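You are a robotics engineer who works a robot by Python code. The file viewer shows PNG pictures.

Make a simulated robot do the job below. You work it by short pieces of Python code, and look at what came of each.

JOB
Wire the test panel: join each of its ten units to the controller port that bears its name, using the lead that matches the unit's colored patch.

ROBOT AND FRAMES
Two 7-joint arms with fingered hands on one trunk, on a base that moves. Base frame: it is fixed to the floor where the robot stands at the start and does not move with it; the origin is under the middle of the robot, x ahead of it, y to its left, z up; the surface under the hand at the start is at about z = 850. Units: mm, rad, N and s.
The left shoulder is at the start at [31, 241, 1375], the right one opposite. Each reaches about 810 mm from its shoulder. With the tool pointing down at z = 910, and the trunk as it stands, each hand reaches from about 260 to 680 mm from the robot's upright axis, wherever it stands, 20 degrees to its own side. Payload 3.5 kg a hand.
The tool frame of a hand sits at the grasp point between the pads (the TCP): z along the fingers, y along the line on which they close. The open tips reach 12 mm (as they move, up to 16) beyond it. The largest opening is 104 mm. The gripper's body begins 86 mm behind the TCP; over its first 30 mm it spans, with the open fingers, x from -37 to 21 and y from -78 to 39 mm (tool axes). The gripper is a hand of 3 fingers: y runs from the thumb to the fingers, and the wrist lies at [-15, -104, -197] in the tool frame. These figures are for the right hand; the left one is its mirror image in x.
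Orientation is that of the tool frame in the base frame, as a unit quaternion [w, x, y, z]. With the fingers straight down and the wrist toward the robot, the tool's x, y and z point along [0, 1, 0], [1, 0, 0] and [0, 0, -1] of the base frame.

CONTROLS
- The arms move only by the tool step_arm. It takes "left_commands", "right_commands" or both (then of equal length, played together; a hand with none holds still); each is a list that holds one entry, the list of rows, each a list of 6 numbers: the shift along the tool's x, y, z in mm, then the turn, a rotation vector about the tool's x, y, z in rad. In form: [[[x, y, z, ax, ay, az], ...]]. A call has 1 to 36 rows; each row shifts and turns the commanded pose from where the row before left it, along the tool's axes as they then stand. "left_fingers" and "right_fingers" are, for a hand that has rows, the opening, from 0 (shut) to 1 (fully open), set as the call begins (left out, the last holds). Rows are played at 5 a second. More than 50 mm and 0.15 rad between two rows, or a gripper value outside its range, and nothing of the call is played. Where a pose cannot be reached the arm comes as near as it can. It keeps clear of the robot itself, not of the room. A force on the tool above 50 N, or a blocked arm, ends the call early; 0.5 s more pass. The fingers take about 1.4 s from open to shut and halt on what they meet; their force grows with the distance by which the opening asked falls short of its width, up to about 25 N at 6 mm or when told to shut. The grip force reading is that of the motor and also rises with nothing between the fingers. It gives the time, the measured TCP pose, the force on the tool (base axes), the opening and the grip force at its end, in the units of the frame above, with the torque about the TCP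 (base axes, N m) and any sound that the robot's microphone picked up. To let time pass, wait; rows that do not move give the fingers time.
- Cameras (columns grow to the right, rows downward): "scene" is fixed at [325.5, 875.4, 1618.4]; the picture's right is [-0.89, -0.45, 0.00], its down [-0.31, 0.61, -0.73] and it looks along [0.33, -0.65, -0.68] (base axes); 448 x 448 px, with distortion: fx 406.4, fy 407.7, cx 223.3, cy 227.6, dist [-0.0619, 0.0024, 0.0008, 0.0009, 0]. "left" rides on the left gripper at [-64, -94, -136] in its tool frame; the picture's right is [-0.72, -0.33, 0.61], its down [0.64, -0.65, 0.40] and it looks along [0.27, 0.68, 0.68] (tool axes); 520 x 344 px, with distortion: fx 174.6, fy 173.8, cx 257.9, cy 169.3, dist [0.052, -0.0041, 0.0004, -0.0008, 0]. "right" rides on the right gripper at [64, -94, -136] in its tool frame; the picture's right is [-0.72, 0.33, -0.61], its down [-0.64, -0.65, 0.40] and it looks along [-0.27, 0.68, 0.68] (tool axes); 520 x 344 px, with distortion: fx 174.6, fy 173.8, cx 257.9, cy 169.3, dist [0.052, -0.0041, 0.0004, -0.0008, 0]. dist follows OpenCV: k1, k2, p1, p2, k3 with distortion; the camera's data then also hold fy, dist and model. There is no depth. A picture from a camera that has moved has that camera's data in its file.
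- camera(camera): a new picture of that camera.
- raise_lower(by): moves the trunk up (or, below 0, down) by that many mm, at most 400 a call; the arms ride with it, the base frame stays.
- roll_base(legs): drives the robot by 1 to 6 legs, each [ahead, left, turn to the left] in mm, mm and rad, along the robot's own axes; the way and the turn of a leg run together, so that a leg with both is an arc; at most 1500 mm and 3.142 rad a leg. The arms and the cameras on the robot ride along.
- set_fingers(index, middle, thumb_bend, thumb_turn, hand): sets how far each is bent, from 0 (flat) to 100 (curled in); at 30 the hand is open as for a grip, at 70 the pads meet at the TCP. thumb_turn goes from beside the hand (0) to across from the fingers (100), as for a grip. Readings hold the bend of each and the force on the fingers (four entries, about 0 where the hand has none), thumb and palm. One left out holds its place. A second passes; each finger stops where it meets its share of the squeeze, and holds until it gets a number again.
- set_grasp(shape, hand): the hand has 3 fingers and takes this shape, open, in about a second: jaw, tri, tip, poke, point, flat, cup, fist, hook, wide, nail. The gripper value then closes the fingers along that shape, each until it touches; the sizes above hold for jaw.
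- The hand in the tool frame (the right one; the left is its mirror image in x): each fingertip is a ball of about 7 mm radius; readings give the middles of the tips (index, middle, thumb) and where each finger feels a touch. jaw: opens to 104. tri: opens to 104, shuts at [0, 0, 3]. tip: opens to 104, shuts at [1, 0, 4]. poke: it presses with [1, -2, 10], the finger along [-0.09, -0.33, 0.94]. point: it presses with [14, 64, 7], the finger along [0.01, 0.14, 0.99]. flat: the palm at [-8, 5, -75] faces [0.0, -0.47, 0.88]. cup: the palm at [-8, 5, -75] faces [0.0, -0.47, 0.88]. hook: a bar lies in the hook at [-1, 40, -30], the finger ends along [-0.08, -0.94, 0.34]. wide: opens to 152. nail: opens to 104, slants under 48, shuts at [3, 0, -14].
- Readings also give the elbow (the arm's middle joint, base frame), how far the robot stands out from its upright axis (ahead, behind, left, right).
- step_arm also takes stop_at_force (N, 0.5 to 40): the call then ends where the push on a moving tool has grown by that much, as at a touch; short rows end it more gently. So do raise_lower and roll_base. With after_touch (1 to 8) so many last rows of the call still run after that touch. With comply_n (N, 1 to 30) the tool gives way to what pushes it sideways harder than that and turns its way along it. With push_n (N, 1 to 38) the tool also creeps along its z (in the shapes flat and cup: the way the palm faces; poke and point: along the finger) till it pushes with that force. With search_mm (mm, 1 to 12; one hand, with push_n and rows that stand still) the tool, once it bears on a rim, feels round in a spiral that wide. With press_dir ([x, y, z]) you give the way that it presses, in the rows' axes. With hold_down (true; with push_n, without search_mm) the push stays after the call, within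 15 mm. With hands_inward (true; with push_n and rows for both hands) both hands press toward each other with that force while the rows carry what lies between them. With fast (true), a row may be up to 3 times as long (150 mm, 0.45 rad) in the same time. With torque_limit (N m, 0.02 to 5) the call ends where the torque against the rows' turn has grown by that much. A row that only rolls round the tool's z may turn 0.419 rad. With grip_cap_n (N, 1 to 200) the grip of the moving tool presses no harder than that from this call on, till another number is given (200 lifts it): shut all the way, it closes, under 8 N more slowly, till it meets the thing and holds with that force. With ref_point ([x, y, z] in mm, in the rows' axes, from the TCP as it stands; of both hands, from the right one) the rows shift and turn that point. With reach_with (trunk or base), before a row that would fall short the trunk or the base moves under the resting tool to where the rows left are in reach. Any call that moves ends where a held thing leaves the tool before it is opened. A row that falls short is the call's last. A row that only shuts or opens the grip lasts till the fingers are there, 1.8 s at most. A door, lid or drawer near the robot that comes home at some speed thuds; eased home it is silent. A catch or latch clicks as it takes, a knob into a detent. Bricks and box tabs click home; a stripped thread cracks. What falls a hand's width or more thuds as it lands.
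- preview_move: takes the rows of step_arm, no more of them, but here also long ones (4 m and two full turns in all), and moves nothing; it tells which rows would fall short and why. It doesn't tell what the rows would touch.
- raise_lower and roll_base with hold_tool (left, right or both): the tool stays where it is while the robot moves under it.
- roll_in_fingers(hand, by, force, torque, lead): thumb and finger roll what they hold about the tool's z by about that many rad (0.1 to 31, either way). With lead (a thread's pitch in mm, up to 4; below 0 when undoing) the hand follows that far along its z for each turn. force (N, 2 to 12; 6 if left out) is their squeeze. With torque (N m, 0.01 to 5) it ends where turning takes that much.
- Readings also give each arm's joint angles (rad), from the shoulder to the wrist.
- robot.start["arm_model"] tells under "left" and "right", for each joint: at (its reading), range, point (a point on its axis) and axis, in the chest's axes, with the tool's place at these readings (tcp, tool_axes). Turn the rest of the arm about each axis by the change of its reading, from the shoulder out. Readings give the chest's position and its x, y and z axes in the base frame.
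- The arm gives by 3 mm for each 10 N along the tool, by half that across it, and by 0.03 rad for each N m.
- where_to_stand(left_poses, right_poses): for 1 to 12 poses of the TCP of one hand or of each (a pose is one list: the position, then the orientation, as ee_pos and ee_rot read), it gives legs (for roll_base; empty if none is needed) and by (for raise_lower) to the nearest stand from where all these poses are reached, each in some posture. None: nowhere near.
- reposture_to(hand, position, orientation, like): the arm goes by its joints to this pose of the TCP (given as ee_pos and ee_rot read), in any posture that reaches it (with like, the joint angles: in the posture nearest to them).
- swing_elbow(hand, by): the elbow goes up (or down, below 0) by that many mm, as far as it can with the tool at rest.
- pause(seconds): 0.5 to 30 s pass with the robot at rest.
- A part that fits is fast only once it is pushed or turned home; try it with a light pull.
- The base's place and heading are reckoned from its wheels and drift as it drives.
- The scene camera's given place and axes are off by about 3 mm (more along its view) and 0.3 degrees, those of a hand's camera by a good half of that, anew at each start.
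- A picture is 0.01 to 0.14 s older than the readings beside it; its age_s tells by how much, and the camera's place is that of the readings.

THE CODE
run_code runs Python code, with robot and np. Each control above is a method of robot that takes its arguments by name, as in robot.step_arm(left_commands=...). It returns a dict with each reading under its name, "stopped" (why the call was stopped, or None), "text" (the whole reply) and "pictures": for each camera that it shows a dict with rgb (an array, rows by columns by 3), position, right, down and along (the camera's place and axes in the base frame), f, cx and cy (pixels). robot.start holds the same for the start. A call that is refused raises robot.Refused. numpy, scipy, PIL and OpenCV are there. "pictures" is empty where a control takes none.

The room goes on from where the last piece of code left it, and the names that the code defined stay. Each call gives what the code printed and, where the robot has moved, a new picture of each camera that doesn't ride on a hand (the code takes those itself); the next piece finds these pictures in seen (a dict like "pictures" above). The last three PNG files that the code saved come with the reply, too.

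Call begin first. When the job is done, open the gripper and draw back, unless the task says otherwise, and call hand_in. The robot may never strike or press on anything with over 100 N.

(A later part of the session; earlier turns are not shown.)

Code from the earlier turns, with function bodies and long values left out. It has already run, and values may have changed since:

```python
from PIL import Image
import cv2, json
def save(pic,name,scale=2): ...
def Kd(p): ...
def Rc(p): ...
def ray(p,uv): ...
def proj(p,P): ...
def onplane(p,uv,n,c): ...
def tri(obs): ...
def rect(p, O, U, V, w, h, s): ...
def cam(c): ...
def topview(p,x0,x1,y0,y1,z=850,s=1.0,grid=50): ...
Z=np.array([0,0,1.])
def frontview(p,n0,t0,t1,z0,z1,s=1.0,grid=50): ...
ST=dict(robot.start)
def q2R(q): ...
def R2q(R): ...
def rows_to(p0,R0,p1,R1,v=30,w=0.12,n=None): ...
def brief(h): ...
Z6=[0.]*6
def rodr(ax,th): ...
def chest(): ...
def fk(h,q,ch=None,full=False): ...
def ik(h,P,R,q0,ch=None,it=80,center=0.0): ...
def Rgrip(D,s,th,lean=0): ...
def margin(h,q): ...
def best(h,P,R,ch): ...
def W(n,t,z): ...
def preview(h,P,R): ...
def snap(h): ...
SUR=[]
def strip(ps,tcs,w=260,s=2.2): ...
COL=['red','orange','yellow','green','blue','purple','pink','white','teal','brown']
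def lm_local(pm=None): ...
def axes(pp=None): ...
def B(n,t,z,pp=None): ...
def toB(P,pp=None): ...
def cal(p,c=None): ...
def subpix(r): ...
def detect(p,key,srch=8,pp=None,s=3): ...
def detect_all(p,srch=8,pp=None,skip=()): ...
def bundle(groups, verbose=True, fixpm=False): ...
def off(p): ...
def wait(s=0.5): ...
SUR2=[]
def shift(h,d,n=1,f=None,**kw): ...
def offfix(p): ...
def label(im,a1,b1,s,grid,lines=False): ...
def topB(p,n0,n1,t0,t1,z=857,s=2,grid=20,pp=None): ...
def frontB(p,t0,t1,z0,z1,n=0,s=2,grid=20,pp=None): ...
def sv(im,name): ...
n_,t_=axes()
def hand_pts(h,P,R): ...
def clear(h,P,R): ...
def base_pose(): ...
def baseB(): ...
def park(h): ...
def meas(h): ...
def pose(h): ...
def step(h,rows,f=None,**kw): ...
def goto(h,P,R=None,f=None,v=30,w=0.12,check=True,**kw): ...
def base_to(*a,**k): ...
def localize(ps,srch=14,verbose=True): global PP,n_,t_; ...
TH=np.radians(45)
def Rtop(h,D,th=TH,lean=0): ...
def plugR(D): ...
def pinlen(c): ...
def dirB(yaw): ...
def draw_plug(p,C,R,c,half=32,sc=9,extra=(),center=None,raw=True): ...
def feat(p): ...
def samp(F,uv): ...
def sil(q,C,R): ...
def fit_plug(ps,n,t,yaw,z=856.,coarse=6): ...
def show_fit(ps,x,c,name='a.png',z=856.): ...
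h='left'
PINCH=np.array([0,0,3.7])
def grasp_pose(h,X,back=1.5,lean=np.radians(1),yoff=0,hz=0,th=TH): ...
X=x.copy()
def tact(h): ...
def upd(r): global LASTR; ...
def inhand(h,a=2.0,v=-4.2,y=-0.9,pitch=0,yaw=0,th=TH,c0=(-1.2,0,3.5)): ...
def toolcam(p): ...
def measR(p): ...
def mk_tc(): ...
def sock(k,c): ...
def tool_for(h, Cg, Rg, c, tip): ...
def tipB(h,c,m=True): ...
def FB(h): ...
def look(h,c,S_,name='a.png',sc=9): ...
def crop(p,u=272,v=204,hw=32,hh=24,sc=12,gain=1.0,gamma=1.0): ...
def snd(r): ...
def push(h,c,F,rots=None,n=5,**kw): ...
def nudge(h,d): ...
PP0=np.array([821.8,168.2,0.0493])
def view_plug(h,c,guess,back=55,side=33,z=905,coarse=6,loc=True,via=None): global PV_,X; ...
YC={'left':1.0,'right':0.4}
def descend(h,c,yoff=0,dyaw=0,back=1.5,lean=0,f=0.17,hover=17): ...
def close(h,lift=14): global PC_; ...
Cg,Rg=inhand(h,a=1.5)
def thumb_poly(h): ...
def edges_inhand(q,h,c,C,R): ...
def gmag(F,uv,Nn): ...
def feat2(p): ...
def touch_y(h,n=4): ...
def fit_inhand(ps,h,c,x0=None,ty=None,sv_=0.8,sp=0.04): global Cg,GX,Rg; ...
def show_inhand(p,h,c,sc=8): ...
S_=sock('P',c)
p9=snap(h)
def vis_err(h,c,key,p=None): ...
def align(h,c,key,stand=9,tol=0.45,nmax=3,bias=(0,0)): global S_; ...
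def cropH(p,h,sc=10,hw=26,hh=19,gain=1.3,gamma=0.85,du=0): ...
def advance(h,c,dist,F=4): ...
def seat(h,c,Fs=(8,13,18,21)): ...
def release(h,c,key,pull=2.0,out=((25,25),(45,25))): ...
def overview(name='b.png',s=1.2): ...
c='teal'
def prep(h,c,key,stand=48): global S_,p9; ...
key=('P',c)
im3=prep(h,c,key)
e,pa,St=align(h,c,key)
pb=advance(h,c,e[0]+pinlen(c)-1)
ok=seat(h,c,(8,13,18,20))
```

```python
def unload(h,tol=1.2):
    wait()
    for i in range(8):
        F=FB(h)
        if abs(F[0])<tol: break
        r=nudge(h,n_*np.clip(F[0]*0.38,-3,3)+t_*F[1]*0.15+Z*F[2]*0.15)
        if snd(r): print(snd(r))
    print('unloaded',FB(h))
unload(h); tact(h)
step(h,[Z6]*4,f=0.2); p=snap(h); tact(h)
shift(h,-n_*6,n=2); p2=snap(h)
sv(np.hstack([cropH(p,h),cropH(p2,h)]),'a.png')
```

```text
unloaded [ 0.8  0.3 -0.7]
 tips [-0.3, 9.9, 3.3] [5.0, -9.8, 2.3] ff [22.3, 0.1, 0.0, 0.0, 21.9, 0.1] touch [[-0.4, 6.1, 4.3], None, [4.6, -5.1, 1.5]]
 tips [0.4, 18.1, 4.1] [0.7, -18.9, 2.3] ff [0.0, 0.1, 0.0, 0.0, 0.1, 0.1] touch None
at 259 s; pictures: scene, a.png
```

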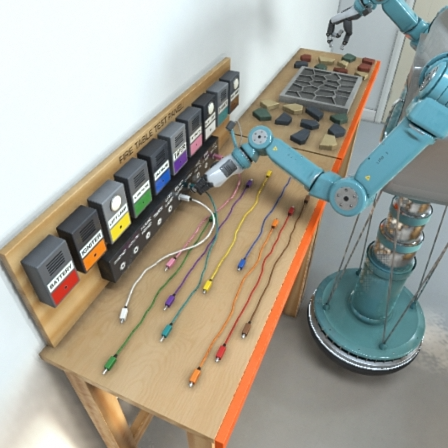

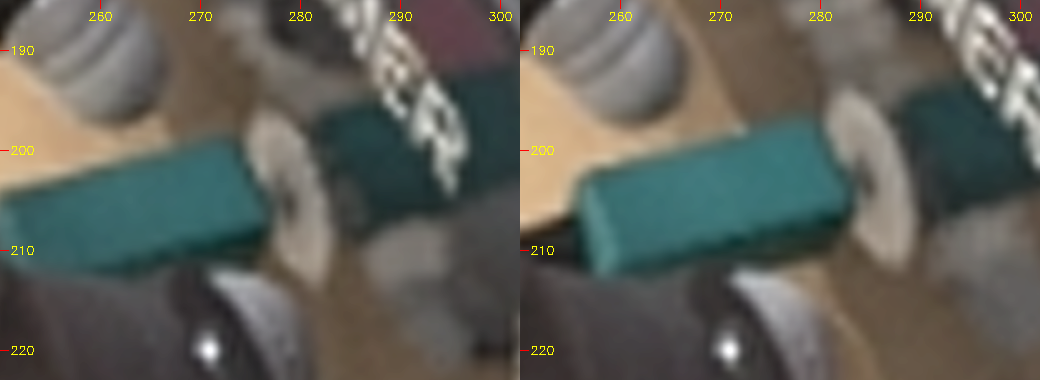

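```python
def regrip(h,c,key,short=3.5,th=np.radians(62),back=2.5,lean=0,dz=0):
    global Cg,Rg
    R=Rtop(h,n_,th,lean); yh=R[:,1]
    P=sock(*key)-n_*(14+short+back)-R@PINCH+yh*YC[h]+Z*dz
    print(clear(h,P,R))
    r=goto(h,P,R,v=4,w=0.05,stop_at_force=4,check=False); p=snap(h)
    step(h,[Z6]*4,f=0,grip_cap_n=12); step(h,[Z6]*3,f=0,grip_cap_n=200); tact(h); print('open',ST[h+'_opening'],FB(h))
    Cg,Rg=inhand(h,a=back,v=0,th=th); return p
p=regrip(h,c,key); p2=snap(h)
sv(np.hstack([cropH(p,h),cropH(p2,h)]),'a.png')
```

```text
panel 12(itip) bench 53(itip)
 tips [-1.1, 6.8, 4.7] [-0.5, -13.3, 2.9] ff [22.9, 0.0, 0.0, 0.0, 23.6, 0.0] touch [[-1.5, 3.3, 4.1], None, [0.4, -8.7, 2.5]]
open 5.8 [ 0.6 -0.2  0.2]
at 264 s; pictures: scene, a.png
```

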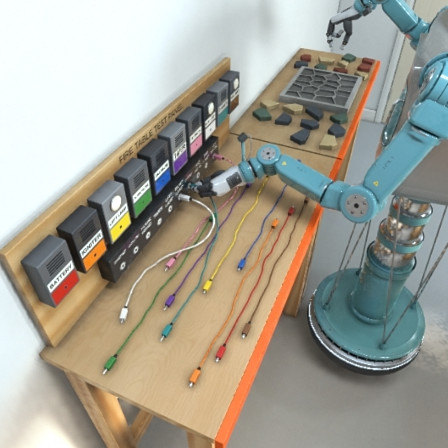

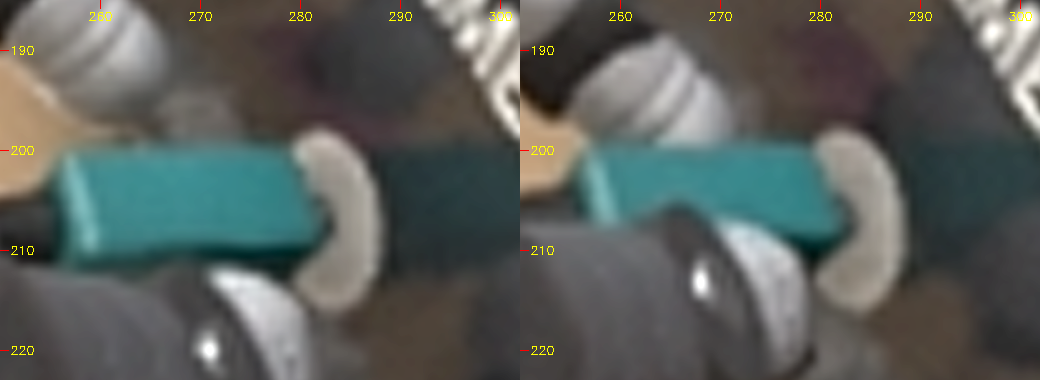

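```python
for F in (12,17,21):
    r=push(h,c,F,n=7); tact(h)
    if snd(r): break
sv(cropH(snap(h),h),'a.png')
```

```text
push 12 [13.8  2.   1.6] [-9.9 -1.3  1. ] 24.3 [] None
 tips [-1.1, 6.8, 4.7] [2.2, -14.0, 1.8] ff [24.3, 0.1, 0.0, 0.0, 25.7, 0.0] touch [[-1.0, 3.0, 3.6], None, [1.1, -9.3, 2.4]]
push 17 [18.4  1.6  0.8] [-12.5  -1.1   1.3] 25.0 ['heard: snap'] None
 tips [-1.1, 6.8, 4.7] [1.1, -13.0, 1.6] ff [25.0, 0.1, 0.1, 0.0, 26.2, 0.0] touch [[-0.6, 3.3, 3.6], None, [1.2, -8.9, 2.3]]
at 267 s; pictures: scene, a.png
```

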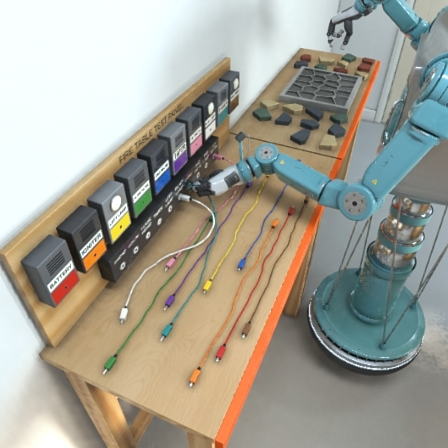

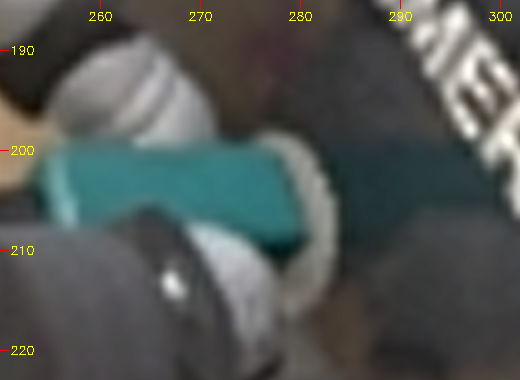

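```python
push(h,c,15,n=4)
im=release(h,c,key); sv(im,'a.png')
goto(h,B(-220,-250,1060),Rgrip(t_,1,0)); overview()
_inhand=inhand; _grasp_pose=grasp_pose
def Rtop(h,D,th=None,lean=0): return Rgrip(D,1 if h=='right' else -1,TH if th is None else th,lean)
def inhand(h,a=2.0,v=-4.2,y=-0.9,pitch=0,yaw=0,th=None): return _inhand(h,a,v,y,pitch,yaw,TH if th is None else th)
def grasp_pose(h,X,**k): k.setdefault('th',TH); return _grasp_pose(h,X,**k)
TH=np.radians(55)
```

```text
push 15 [18.4  1.5  0.8] [-15.6  -0.9   1.3] 25.0 [] None
pull [3.6 0.3 0. ] tip [15.6  1.   2. ]
at 283 s; pictures: scene, a.png, b.png
```

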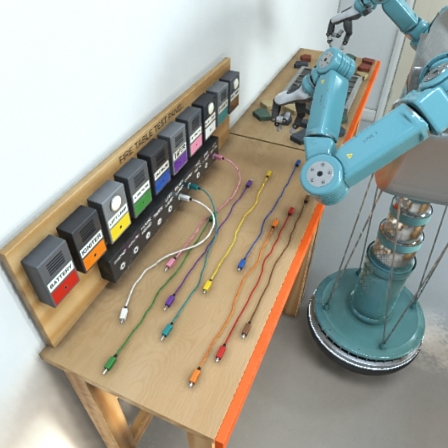

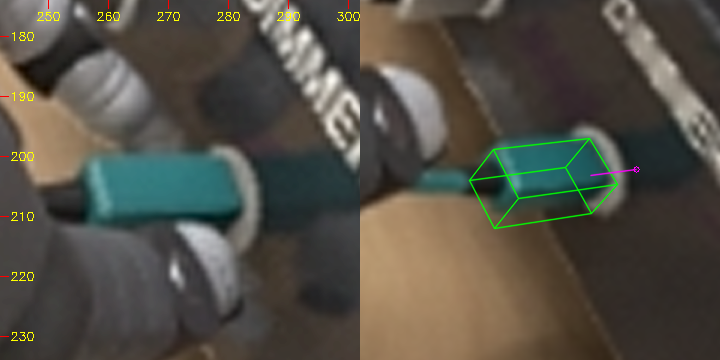

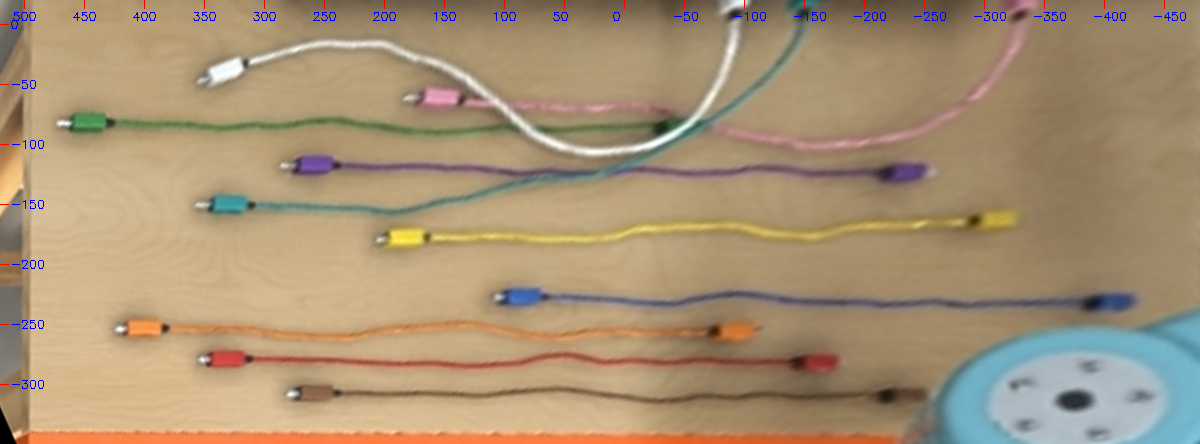

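```python
base_to(-500)
c='brown'
goto(h,B(-200,-230,1000),Rtop(h,-t_,np.radians(30))); pl=snap(h); localize([pl])
im1=view_plug(h,c,(-315,-232,-np.pi/2),via=Z*50,back=60,side=20,loc=False)
sv(np.hstack([im1,topB(PV_,-365,-265,-285,-185,z=856,s=4,grid=10)]),'a.png'); print(ST['left_joint angles'],toB(ST['left_elbow']))
```

```text
base [-624.151 -498.094    0.   ] None
PP [8.231103e+02 1.709137e+02 4.910000e-02] change [ 1.2770e-01 -2.0113e+00 -1.8000e-03] n det [5] cost 0.4
brown plug [-313.518 -231.868   -1.596] score 0.189
[-0.628, 0.684, 0.419, 1.854, 1.937, -0.927, -0.314] [-700.25976483  -59.2252202  1087.1       ]
at 289 s; pictures: scene, a.png
```

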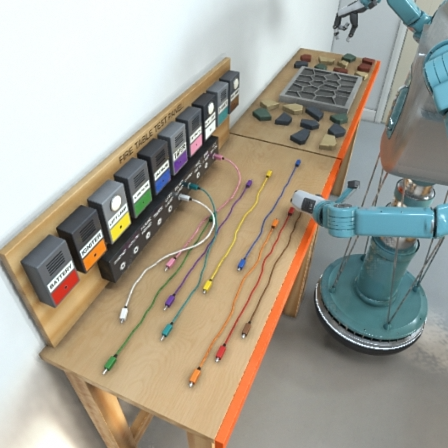

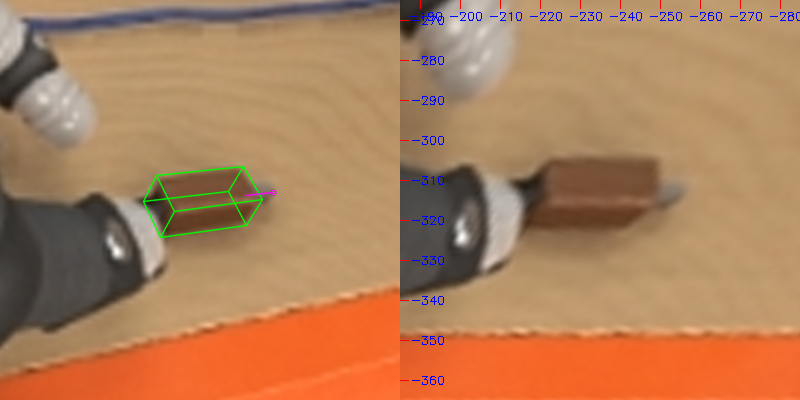

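```python
X[2]=-1.575
im1=descend(h,c); im2=close(h)
sv(np.hstack([im1,im2]),'a.png')
if 7<ST[h+'_opening']<12:
    shift(h,Z*15-t_*10,n=2); shift(h,-t_*120,n=10); overview()
```

```text
down at [-314.  -228.   860.7] aim [-312.5 -227.3  860.9] True
 tips [-0.3, 16.5, 4.3] [-1.0, -17.4, 3.1] ff [0.1, 0.0, 0.0, 0.0, 0.8, 0.0] touch [None, None, [4.9, -18.8, 11.4]]
open 8.3
 tips [-1.2, 9.5, 4.1] [-0.3, -11.4, 2.9] ff [9.6, 0.0, 0.0, 0.0, 10.0, 0.0] touch [[-0.7, 5.9, 4.2], None, [-1.3, -6.1, 2.7]]
 tips [-1.2, 9.5, 4.1] [-0.3, -11.4, 2.9] ff [9.8, 0.0, 0.0, 0.1, 10.0, 0.1] touch [[-0.9, 5.3, 4.4], None, [-1.3, -5.7, 2.3]]
open 8.2 F [ 0.5  0.2 -0.5]
at 300 s; pictures: scene, a.png, b.png
```

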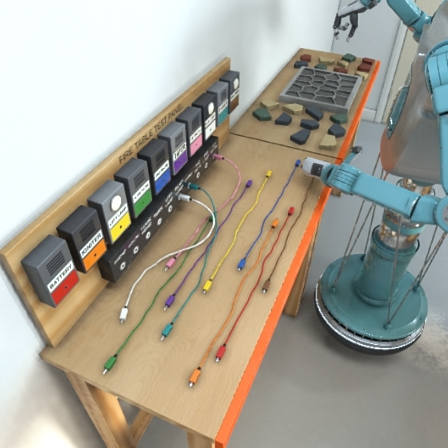

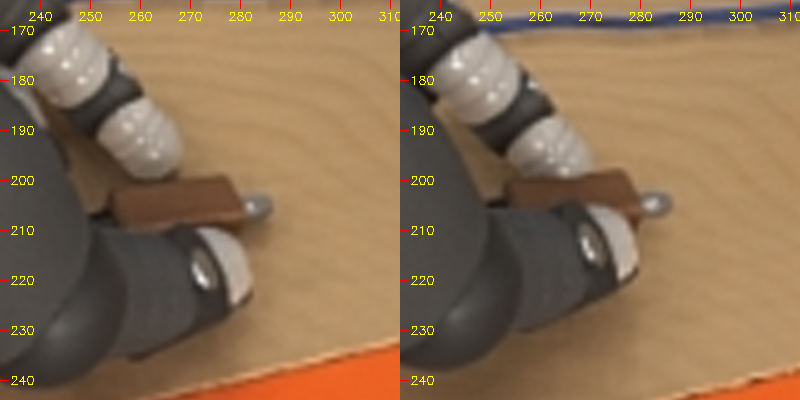

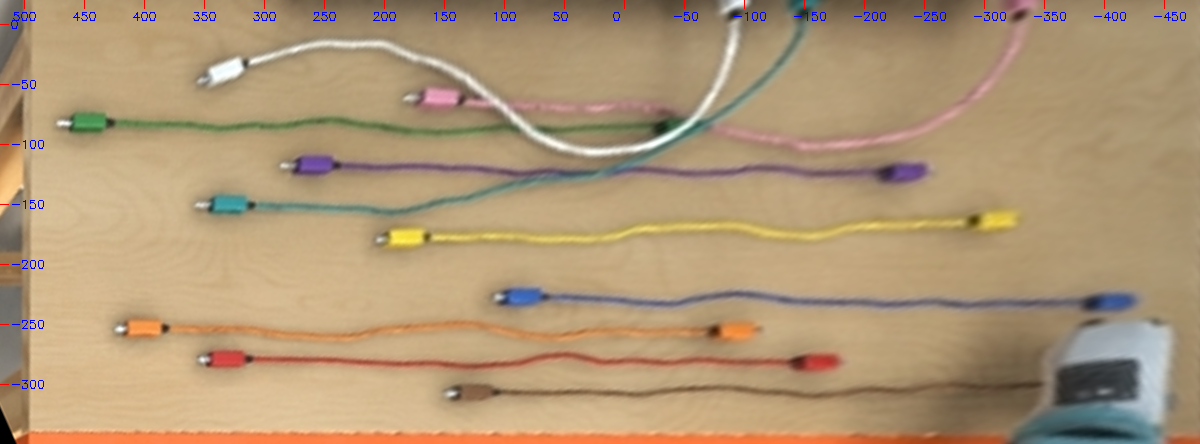

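```python
goto(h,B(-305,-325,980),Rtop(h,dirB(-1.5)),v=20)
goto(h,B(-230,-285,1030),Rtop(h,dirB(-1.1)),v=20)
goto(h,B(-120,-215,990),Rtop(h,dirB(-0.4)),v=20)
key=('P',c); im3=prep(h,c,key)
e,pa,St=align(h,c,key)
pb=advance(h,c,e[0]+pinlen(c)-1)
sv(np.hstack([im3[:380,384:],cropH(pa,h,du=4),cropH(pb,h,du=4)]),'a.png')
```

```text
PP [8.229097e+02 1.736351e+02 5.330000e-02] change [-0.2005  2.7214  0.0042] n det [7] cost 4.2
touch [-1.2  0.2  3.3] [0.187, 0.082, -0.218, 1.73, -0.813, -1.194, 2.222]
inhand a,v,y [-0.6 -2.8  0.6] pitch,yaw deg [1.3 0.7] pts [35]
 err [ 8.49  0.22 -0.33]
advance: tip [ 1.1 -0.  -1.3] F [-0.5  0.   0.2] ff 12.2 True []
at 314 s; pictures: scene, a.png
```

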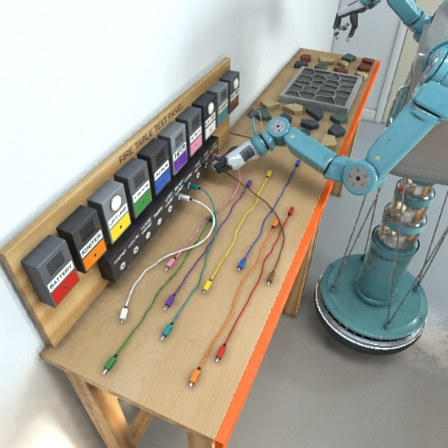

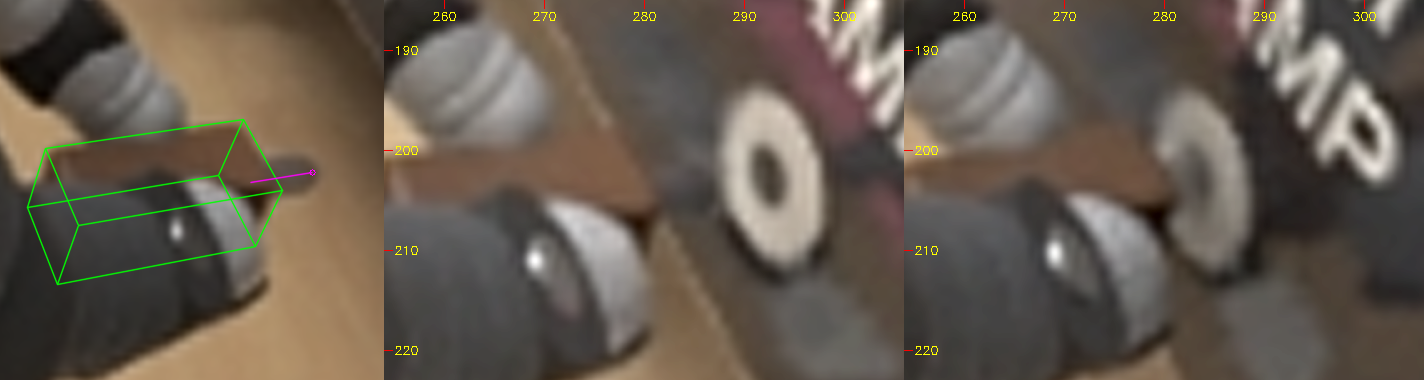

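```python
r=push(h,c,6,n=7); p=snap(h); tact(h)
ims=[cropH(p,h)]
if (tipB(h,c)-toB(S_))[0]>3.5:
    ok=seat(h,c,(12,17)); print(ok); tact(h); ims.append(cropH(snap(h),h))
sv(np.hstack(ims),'a.png')
```

```text
push 6 [ 3.6  1.  -1.4] [-4.1  0.4  0.6] 23.7 [] None
 tips [-1.3, 10.1, 4.2] [-0.7, -11.2, 2.9] ff [23.7, 0.0, 0.1, 0.1, 23.7, 0.0] touch [[-1.2, 6.4, 3.7], None, [-1.1, -6.7, 3.1]]
push 12 [ 5.5 -0.4 -1.6] [-9.   0.2  1.2] 24.8 [] None
push 17 [ 9.6 -0.  -0.7] [-11.1   0.2   2.3] 24.9 ['heard: snap'] None
True
 tips [-0.4, 8.9, 3.8] [-0.6, -11.6, 2.6] ff [24.9, 0.0, 0.0, 0.0, 26.0, 0.1] touch [[-0.7, 6.0, 3.9], None, [-1.8, -6.2, 3.5]]
at 319 s; pictures: scene, a.png
```

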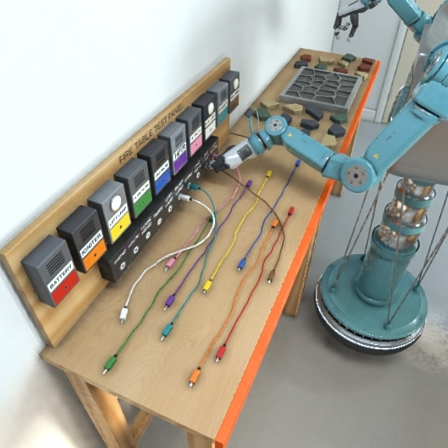

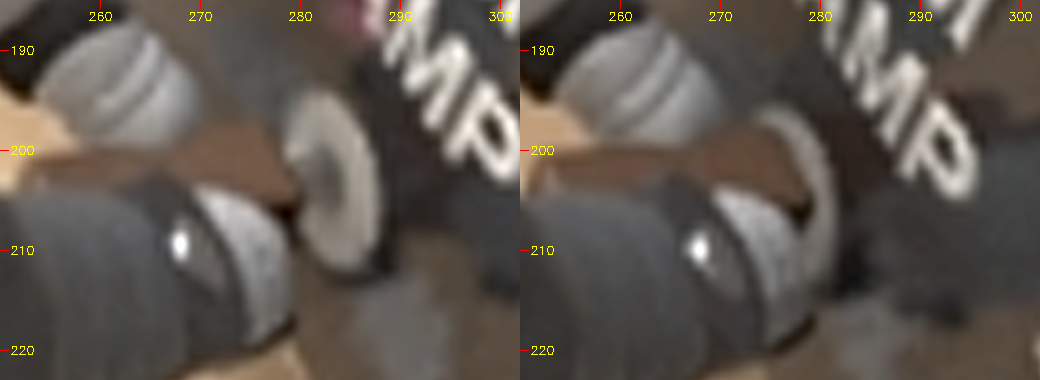

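```python
push(h,c,15,n=4)
im=release(h,c,key); sv(im,'a.png')
goto(h,B(-220,-250,1080),Rgrip(t_,1,0)); q1=snap(h); park('left'); overview()
print(ST['left_joint angles'],toB(ST['left_elbow']))
```

```text
push 15 [ 9.5 -0.1 -0.7] [-15.1  -0.6   3.4] 25.0 [] None
pull [3.  0.8 0.7] tip [ 7.6  0.1 -1.2]
[0.063, 1.272, 0.365, 2.316, 1.094, -1.58, 0.771] [-549.29836133   31.7508683  1196.3       ]
at 337 s; pictures: scene, a.png, b.png
```

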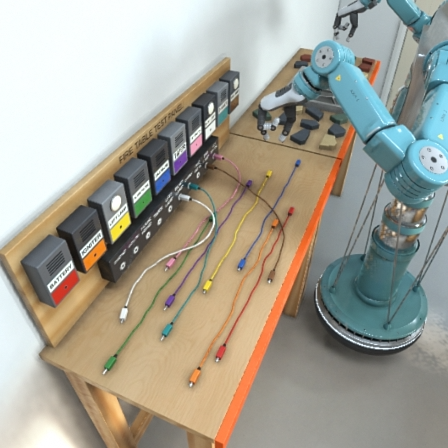

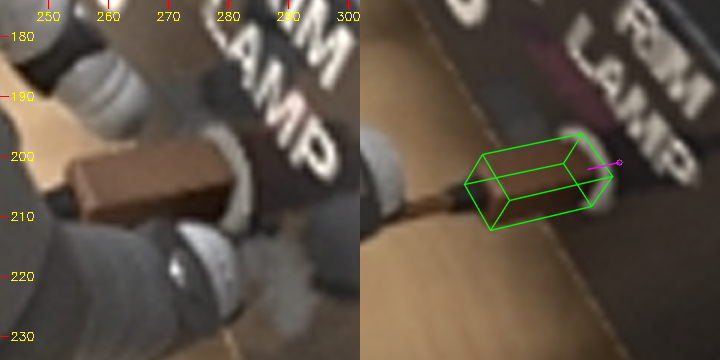

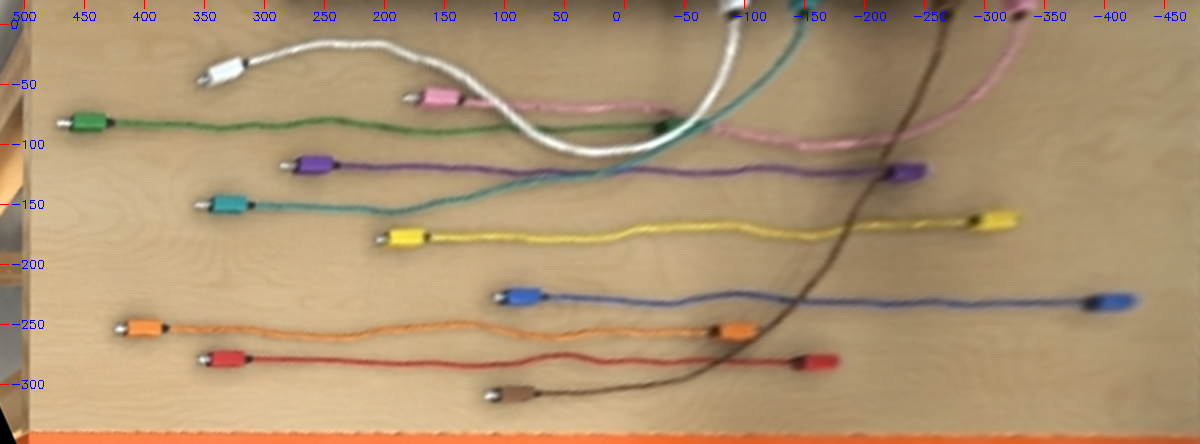

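```python
base_to(280)
h='right'; c='brown'
goto(h,B(-200,60,1010),Rtop(h,t_,np.radians(30)),f=0.17); pl=snap(h); localize([pl],srch=20)
im1=view_plug(h,c,(-313,90,np.pi/2),via=Z*50,back=60,side=20,loc=False)
sv(np.hstack([im1,topB(PV_,-365,-265,40,140,z=856,s=4,grid=10)]),'a.png'); print(ST['right_joint angles'],toB(ST['right_elbow']),ST['right_fingertips'])
```

```text
base [-6.25780e+02  2.37013e+02  7.00000e-03] None
PP [8.206895e+02 1.700695e+02 5.550000e-02] change [-2.2202e+00 -3.5657e+00  2.3000e-03] n det [6] cost 0.8
brown plug [-315.418   91.709    1.569] score 0.176
[-0.604, 0.529, 0.206, 2.136, 1.52, -0.77, -0.016] [-711.66689339 -161.82415576 1060.6       ] [[0.1, 14.9, 4.4], [-9.1, -4.6, -47.0], [-0.3, -16.0, 2.9]]
at 346 s; pictures: scene, a.png
```

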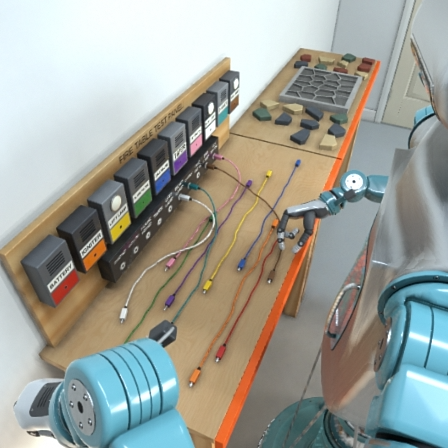

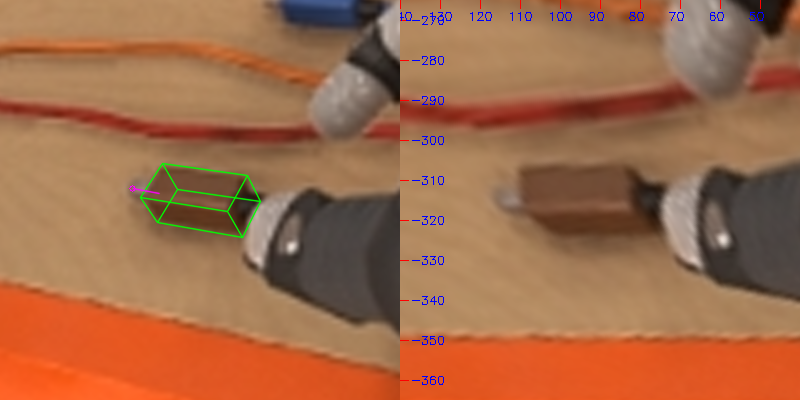

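```python
im1=descend(h,c); im2=close(h)
sv(np.hstack([im1,im2]),'a.png')
```

```text
down at [-315.1   88.5  861.6] aim [-315.    87.2  860.9] True
 tips [0.1, 16.0, 3.8] [1.5, -16.1, 3.0] ff [0.0, 0.1, 0.0, 0.1, 0.8, 0.1] touch [None, None, [-5.4, -17.4, 11.1]]
open 7.3
 tips [1.7, 8.5, 3.7] [0.3, -11.3, 3.4] ff [9.9, 0.0, 0.0, 0.1, 10.0, 0.0] touch [[1.3, 4.4, 4.2], None, [0.6, -7.6, 3.1]]
 tips [1.7, 8.5, 3.7] [1.6, -11.7, 3.0] ff [9.9, 0.0, 0.0, 0.0, 10.0, 0.1] touch [[0.8, 5.1, 3.3], None, [0.2, -6.6, 3.1]]
open 7.1 F [-0.5  0.2 -0.9]
at 353 s; pictures: scene, a.png
```

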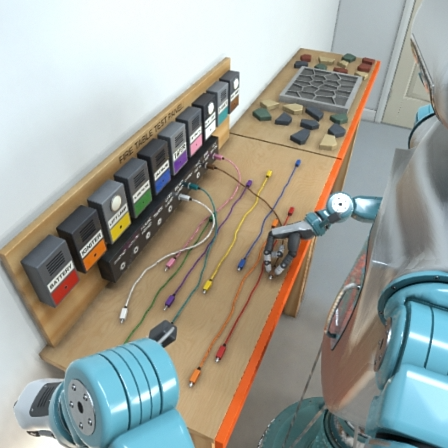

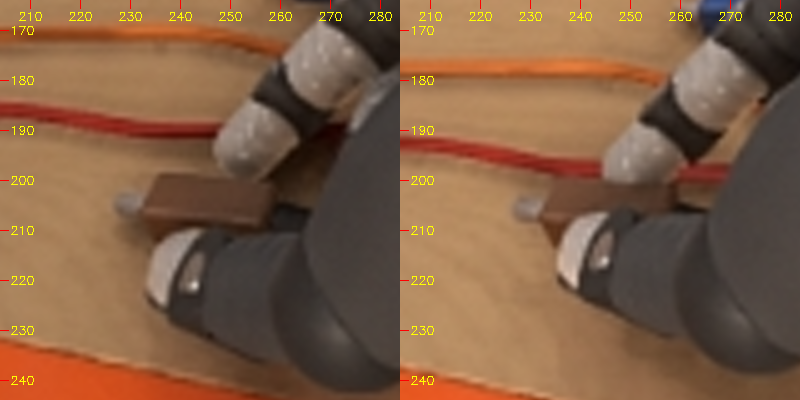

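```python
goto(h,B(-300,60,960),v=20)
goto(h,B(-230,-10,1060),Rtop(h,dirB(0.8)),v=20)
goto(h,B(-170,-90,1090),Rtop(h,n_),v=20); s1=snap('scene'); print(ST['right_joint angles'])
base_to(80); s2=snap('scene')
base_to(-90); s3=snap('scene'); print(toB(pose(h)[0]),ST['right_opening'])
def scrop(p,box=(130,70,350,270),sc=2.5):
    im=Image.fromarray(p['rgb']).crop(box); return np.array(im.resize((int(im.width*sc),int(im.height*sc)),Image.LANCZOS))
sv(np.hstack([scrop(s) for s in(s1,s2,s3)]),'a.png')
```

```text
Traceback (most recent call last):
  File "code60", line 3, in <module>
    goto(h,B(-230,-10,1060),Rtop(h,dirB(0.8)),v=20)
    ~~~~^^^^^^^^^^^^^^^^^^^^^^^^^^^^^^^^^^^^^^^^^^^
  File "code18", line 28, in goto
    if 'every row is in reach' not in pv['text']: raise RuntimeError(pv['text'])
                                                  ^^^^^^^^^^^^^^^^^^^^^^^^^^^^^^
RuntimeError: right hand would fall short: row 5, 6, 7, 8 (row 5: joint 4 at its end (1 is at the shoulder); short by 11.0 mm and 0.07 rad; the last pose is in reach with the trunk moved by 50.0 mm; with reach_with the robot looks for a place from which the rows are in reach)
right fingertips at the last pose, as now bent (base frame): [[602.0, 144.0, 1057.0], [557.0, 109.0, 1086.0], [585.0, 158.0, 1058.0]]
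at 355 s; pictures: scene
```

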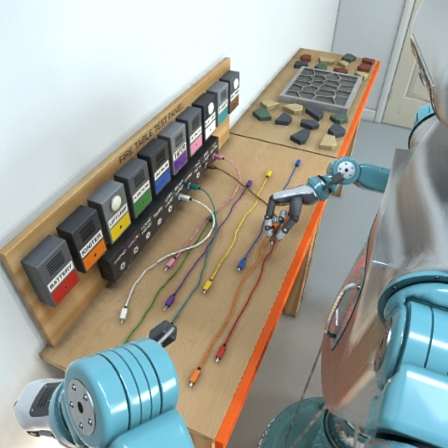

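```python
def scrop(p,box=(130,70,350,270),sc=2.5):
    im=Image.fromarray(p['rgb']).crop(box); return np.array(im.resize((int(im.width*sc),int(im.height*sc)),Image.LANCZOS))
goto(h,B(-170,10,1020),Rtop(h,dirB(1.0)),v=20)
goto(h,B(-130,-90,1050),Rtop(h,n_),v=20); s1=snap('scene'); print(ST['right_joint angles'])
base_to(80); s2=snap('scene')
base_to(-90); s3=snap('scene'); print(toB(pose(h)[0]),ST['right_opening'])
sv(np.hstack([scrop(s) for s in(s1,s2,s3)]),'a.png')
```

```text
[0.195, 0.232, -0.194, 2.262, -0.606, -1.613, 1.918]
base [-6.2105e+02  7.7416e+01  6.0000e-03] None
base [-6.1528e+02 -8.5456e+01  1.0000e-03] None
[-126.53136152 -415.28748514 1049.1       ] 6.9
at 364 s; pictures: scene, a.png
```

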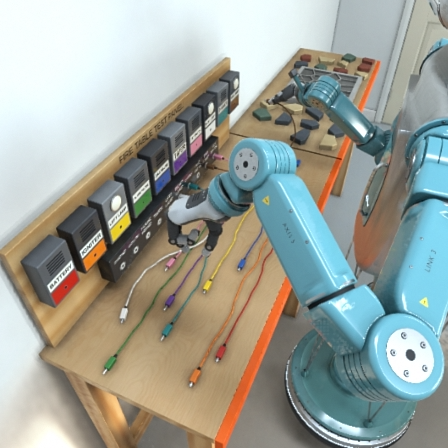

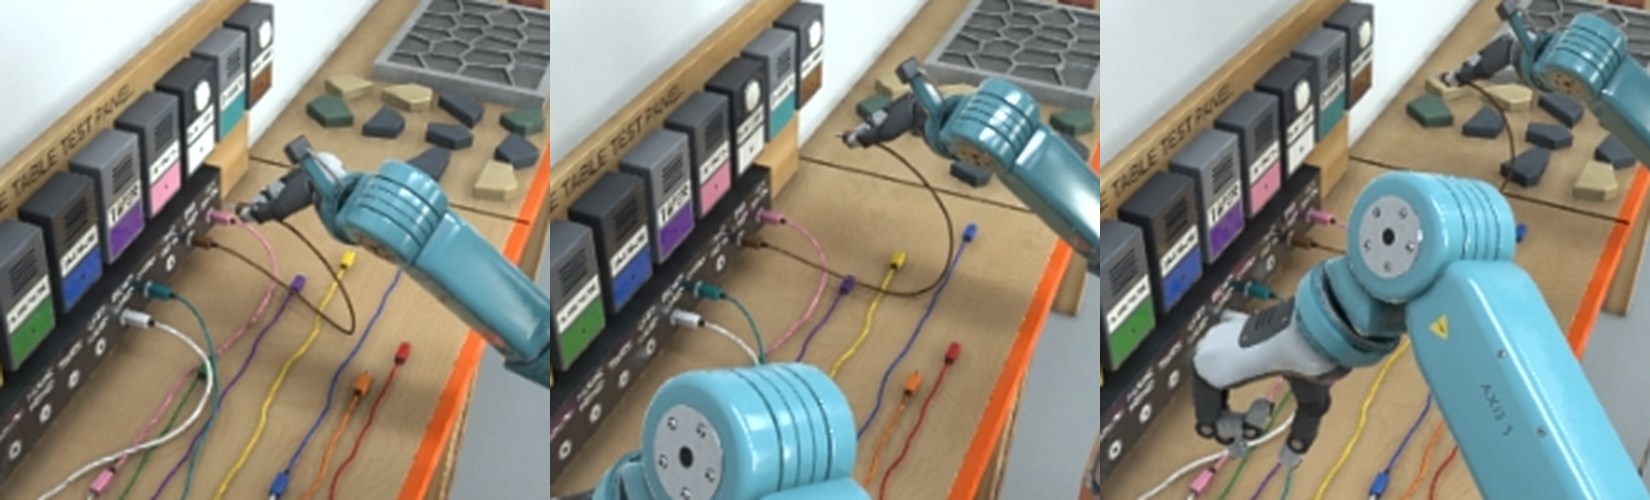

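```python
TOFF=[-1.0,1.0]
key=('U',c); im3=prep(h,c,key)
e,pa,St=align(h,c,key)
save(pa,'b.png',1.5)
sv(np.hstack([im3[:380],cropH(pa,h,du=4)]),'a.png')
```

```text
PP [8.197300e+02 1.727865e+02 5.710000e-02] change [-9.596e-01  2.717e+00  1.600e-03] n det [2] cost 0.0
touch [ 1.  -1.2  3.5] [0.286, 0.194, -0.199, 2.028, -0.616, -1.484, 1.981]
inhand a,v,y [ 2.2 -5.2 -1.4] pitch,yaw deg [2.  1.6] pts [35]
 err [ 9.73 -0.04  0.06]
at 369 s; pictures: scene, b.png, a.png
```

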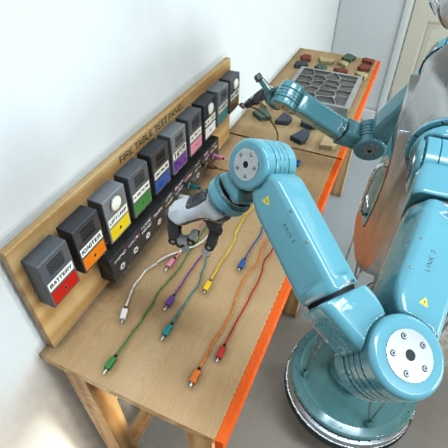

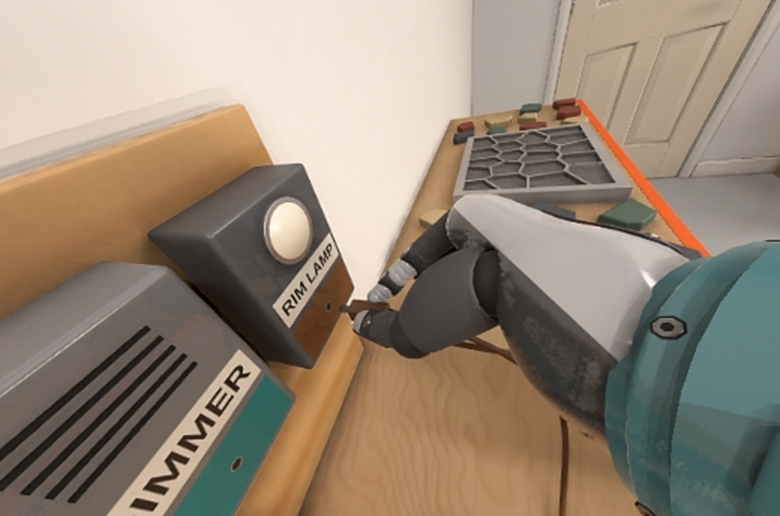

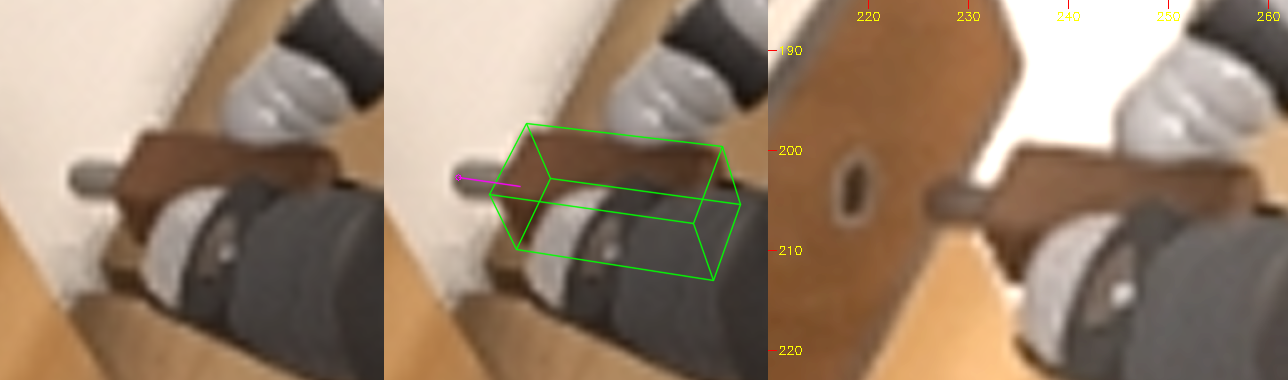

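```python
def insert(h,c,e):
    pb=advance(h,c,e[0]+pinlen(c)-1); ims=[cropH(pb,h)]
    d=(tipB(h,c)-toB(S_))[0]
    if d<3.2:
        push(h,c,6,n=7); ims.append(cropH(snap(h),h)); d=(tipB(h,c)-toB(S_))[0]
    ok=False
    if d>=3.2:
        ok=seat(h,c,(9,14,18)); tact(h); ims.append(cropH(snap(h),h))
        if ok: push(h,c,15,n=4)
    print('snapped',ok); return ok,np.hstack(ims)
ok,im=insert(h,c,e); sv(im,'a.png')
```

```text
advance: tip [ 3.4 -1.1 -1.2] F [-1.2  0.5  0.2] ff 10.7 True []
push 9 [ 5.7  1.  -1.5] [-5.  -0.5  0.3] 24.4 [] None
push 14 [ 8.3 -1.3 -0.7] [-10.8   0.2   1.2] 24.5 [] None
push 18 [10.2 -1.7 -0.6] [-16.    1.1   1.2] 24.1 [] None
 tips [1.2, 8.3, 4.0] [-3.4, -10.6, 2.0] ff [24.1, 0.0, 0.1, 0.0, 26.9, 0.1] touch [[-0.6, 5.8, 3.8], None, [-1.5, -6.5, 2.7]]
snapped False
at 378 s; pictures: scene, a.png
```

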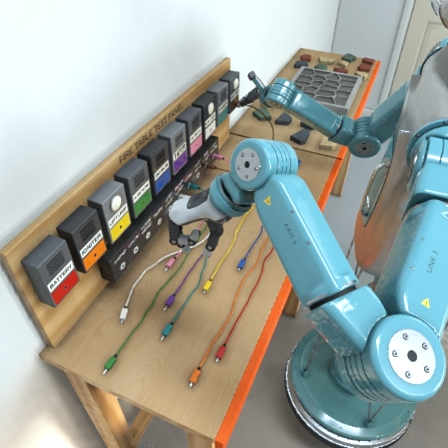

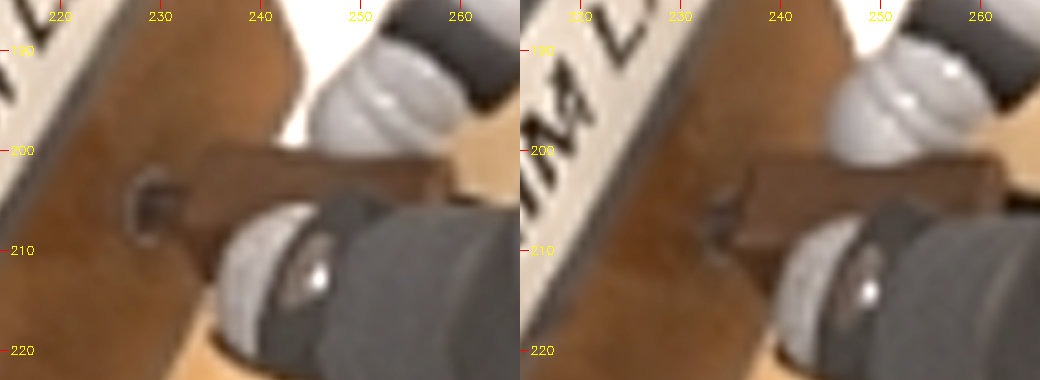

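```python
r=push(h,c,17,[-Z*0.02]*4,n=3); tact(h)
if not snd(r):
    r=push(h,c,17,[-t_*0.02]*3,n=3); tact(h)
sv(cropH(snap(h),h),'a.png')
```

```text
push 17 [13.  -1.5 -1.1] [-14.    0.3   1.2] 25.9 ['heard: snap'] None
 tips [1.2, 8.3, 4.0] [-2.9, -9.8, 2.3] ff [25.9, 0.0, 0.1, 0.0, 26.8, 0.0] touch [[0.7, 6.1, 3.8], None, [-1.1, -6.4, 2.1]]
at 380 s; pictures: scene, a.png
```

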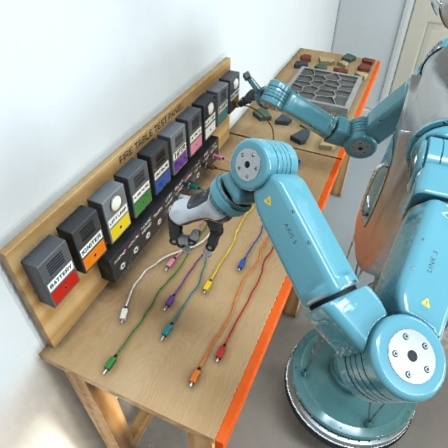

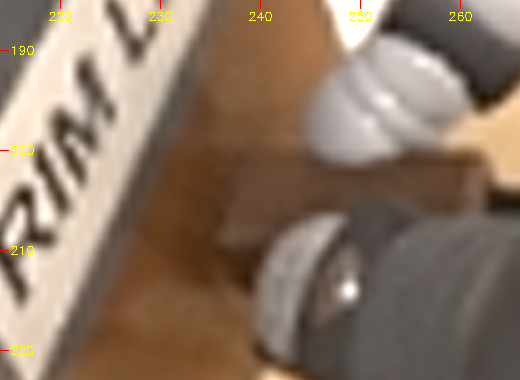

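```python
def seat(h,c,Fs=None):
    w=Z*(0.02 if h=='left' else -0.02)
    for F,rots,n in((9,[],6),(14,[w]*2,4),(17,[w]*2,4),(17,[w]*1,5)):
        r=push(h,c,F,rots,n=n)
        if any('snap' in s or 'click' in s for s in snd(r)): return True
    return False
push(h,c,15,n=4)
im=release(h,c,key); sv(im,'a.png')
goto(h,B(-200,-350,1090),Rgrip(t_,1,0)); q1=snap(h); save(q1,'b.png',1.5)
```

```text
push 15 [12.8 -1.4 -1.2] [-15.9   0.1   1. ] 26.0 [] None
pull [ 2.7  0.4 -2. ] tip [10.4 -0.5 -2.5]
at 396 s; pictures: scene, a.png, b.png
```

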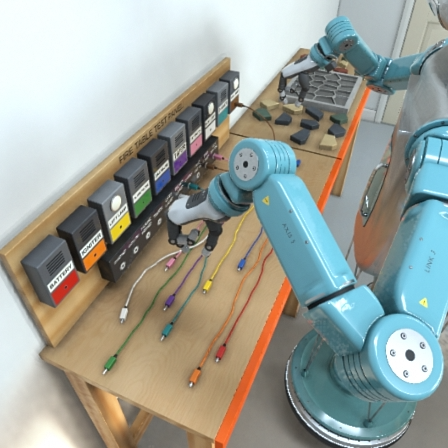

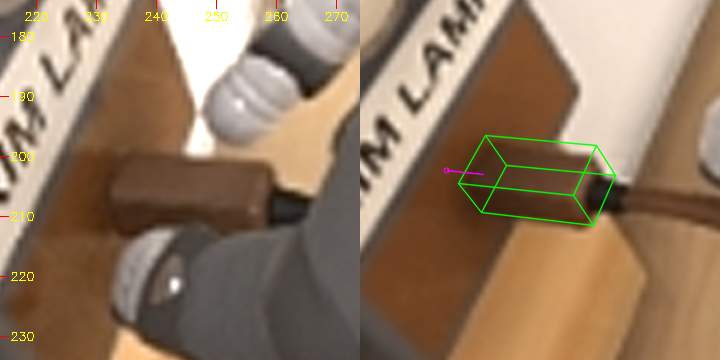

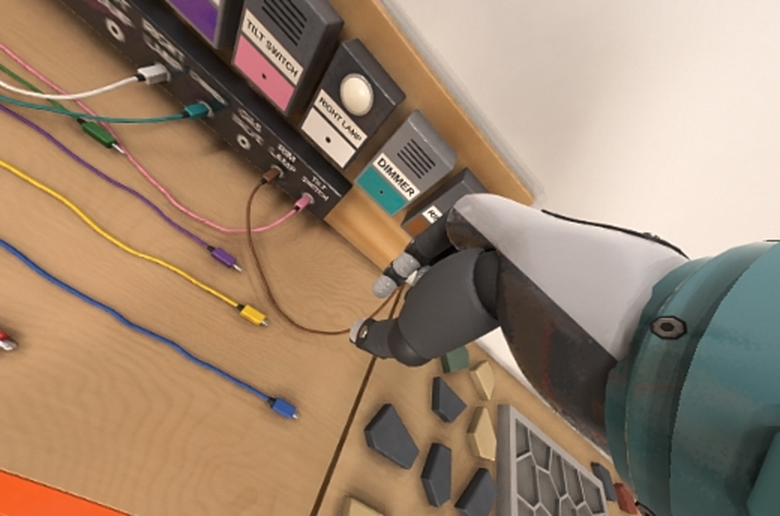

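```python
park('right'); base_to(-560)
h='left'; c='blue'
goto(h,B(-220,-300,1040),Rtop(h,-t_,np.radians(30)),f=0.17); pl=snap(h); localize([pl],srch=20)
im1=view_plug(h,c,(-238,-410,-np.pi/2),via=Z*60,back=55,side=25,loc=False)
sv(np.hstack([im1,topB(PV_,-290,-190,-460,-360,z=856,s=4,grid=10)]),'a.png'); print(ST['left_joint angles'],toB(ST['left_elbow']))
```

```text
base [-6.22205e+02 -5.61687e+02  1.00000e-02] None
localize: too few
blue plug [-237.525 -396.327   -1.515] score 0.392
[-0.298, 0.564, 0.079, 1.976, 1.438, -0.822, 0.115] [-643.03349261 -162.14716423 1026.8       ]
at 405 s; pictures: scene, a.png
```

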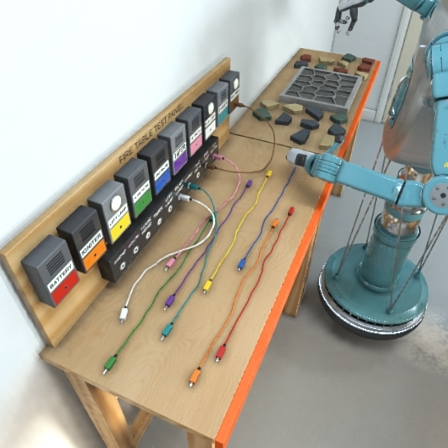

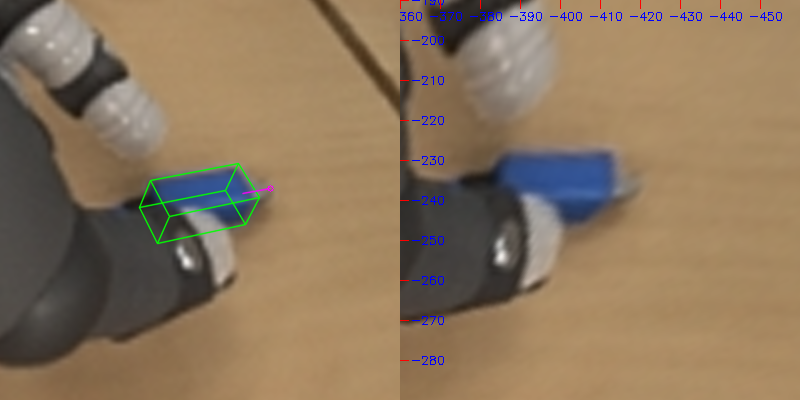

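```python
_lm=lm_local
def lm_local(pm=None):
    d=_lm(pm)
    for c in COL:
        d['LU',c]=d['U',c]+[0,0,33]; d['LP',c]=d['P',c]+[0,0,33]
    return d
TS=2; TSZ={'LU':(39,17),'LP':(26,15)}; TMPL={}
for k in [k for k in lm_local() if k[0][0]=='L']:
    cand=[]
    for p in SUR+SUR2:
        kk=(k[0][1],k[1])
        if kk not in p['det']: continue
        q=cal(p); Xs=onplane(q,p['det'][kk][0],axes(PP0)[0],B(*lm_local()[kk],PP0)@axes(PP0)[0]); C=Xs+Z*33; a,b=TSZ[k[0]]; tt=axes(PP0)[1]
        cs=proj(q,np.array([C+tt*a*i+Z*b*j for i in(-1,1) for j in(-1,1)]))
        if not np.isfinite(cs).all() or cs.min()<3 or cs[:,0].max()>516 or cs[:,1].max()>340: continue
        if (p['hand']=='left' and cs[:,0].min()<225 and cs[:,1].max()>125) or (p['hand']=='right' and cs[:,0].max()>295 and cs[:,1].max()>125): continue
        im=rect(q,C+tt*a+Z*b,-tt,-Z,2*a+1/TS,2*b+1/TS,TS).astype(np.float32).mean(2)
        cand.append((cv2.contourArea(cv2.convexHull(cs.astype(np.float32)))*(1-2*(im>245).mean()),im))
    if cand: TMPL[k]=max(cand,key=lambda z:z[0])[1]
print(len(TMPL))
_detect=detect
def detect(p,key,srch=8,pp=None,s=3):
    if key[0][0]!='L': return _detect(p,key,srch,pp,s)
    if key not in TMPL: return None
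    q=cal(p); L=lm_local()[key]; nn,tt=axes(pp); C=B(*L,pp); a,b=TSZ[key[0]]
    cs=proj(q,np.array([C+tt*a*i+Z*b*j for i in(-1,1) for j in(-1,1)]))
    if not np.isfinite(cs).all() or cs.min()<0 or cs[:,0].max()>519 or cs[:,1].max()>343: return None
    v=C-q['position']; dist=np.linalg.norm(v)
    if dist>400 or (v@nn)/dist<0.38: return None
    I=rect(q,C+tt*(a+srch)+Z*(b+srch),-tt,-Z,2*(a+srch)+1/TS,2*(b+srch)+1/TS,TS).astype(np.float32).mean(2)
    r=cv2.matchTemplate(cv2.GaussianBlur(I,(0,0),1.5),cv2.GaussianBlur(TMPL[key],(0,0),2.2),cv2.TM_CCOEFF_NORMED); i,j,sc=subpix(r)
    if sc<0.86: return None
    X_=C-tt*(j/TS-srch)-Z*(i/TS-srch); return proj(q,X_),sc,toB(X_,pp)-L
localize([pl],srch=20); print({k:np.round(v[2][1:],1).tolist() for k,v in pl['det'].items()})
im1=view_plug(h,c,(-238,-400,-np.pi/2),back=62,side=28,loc=False,coarse=9)
sv(np.hstack([im1,topB(PV_,-290,-190,-460,-360,z=856,s=4,grid=10)]),'a.png')
```

```text
14
PP [8.161084e+02 1.795390e+02 5.860000e-02] change [-3.6215e+00  6.7526e+00  1.5000e-03] n det [2] cost 0.2
{('U', 'teal'): [0.0, -0.0], ('LU', 'white'): [0.1, -0.3]}
blue plug [-233.292 -403.039   -1.509] score 0.563
at 406 s; pictures: scene, a.png
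```

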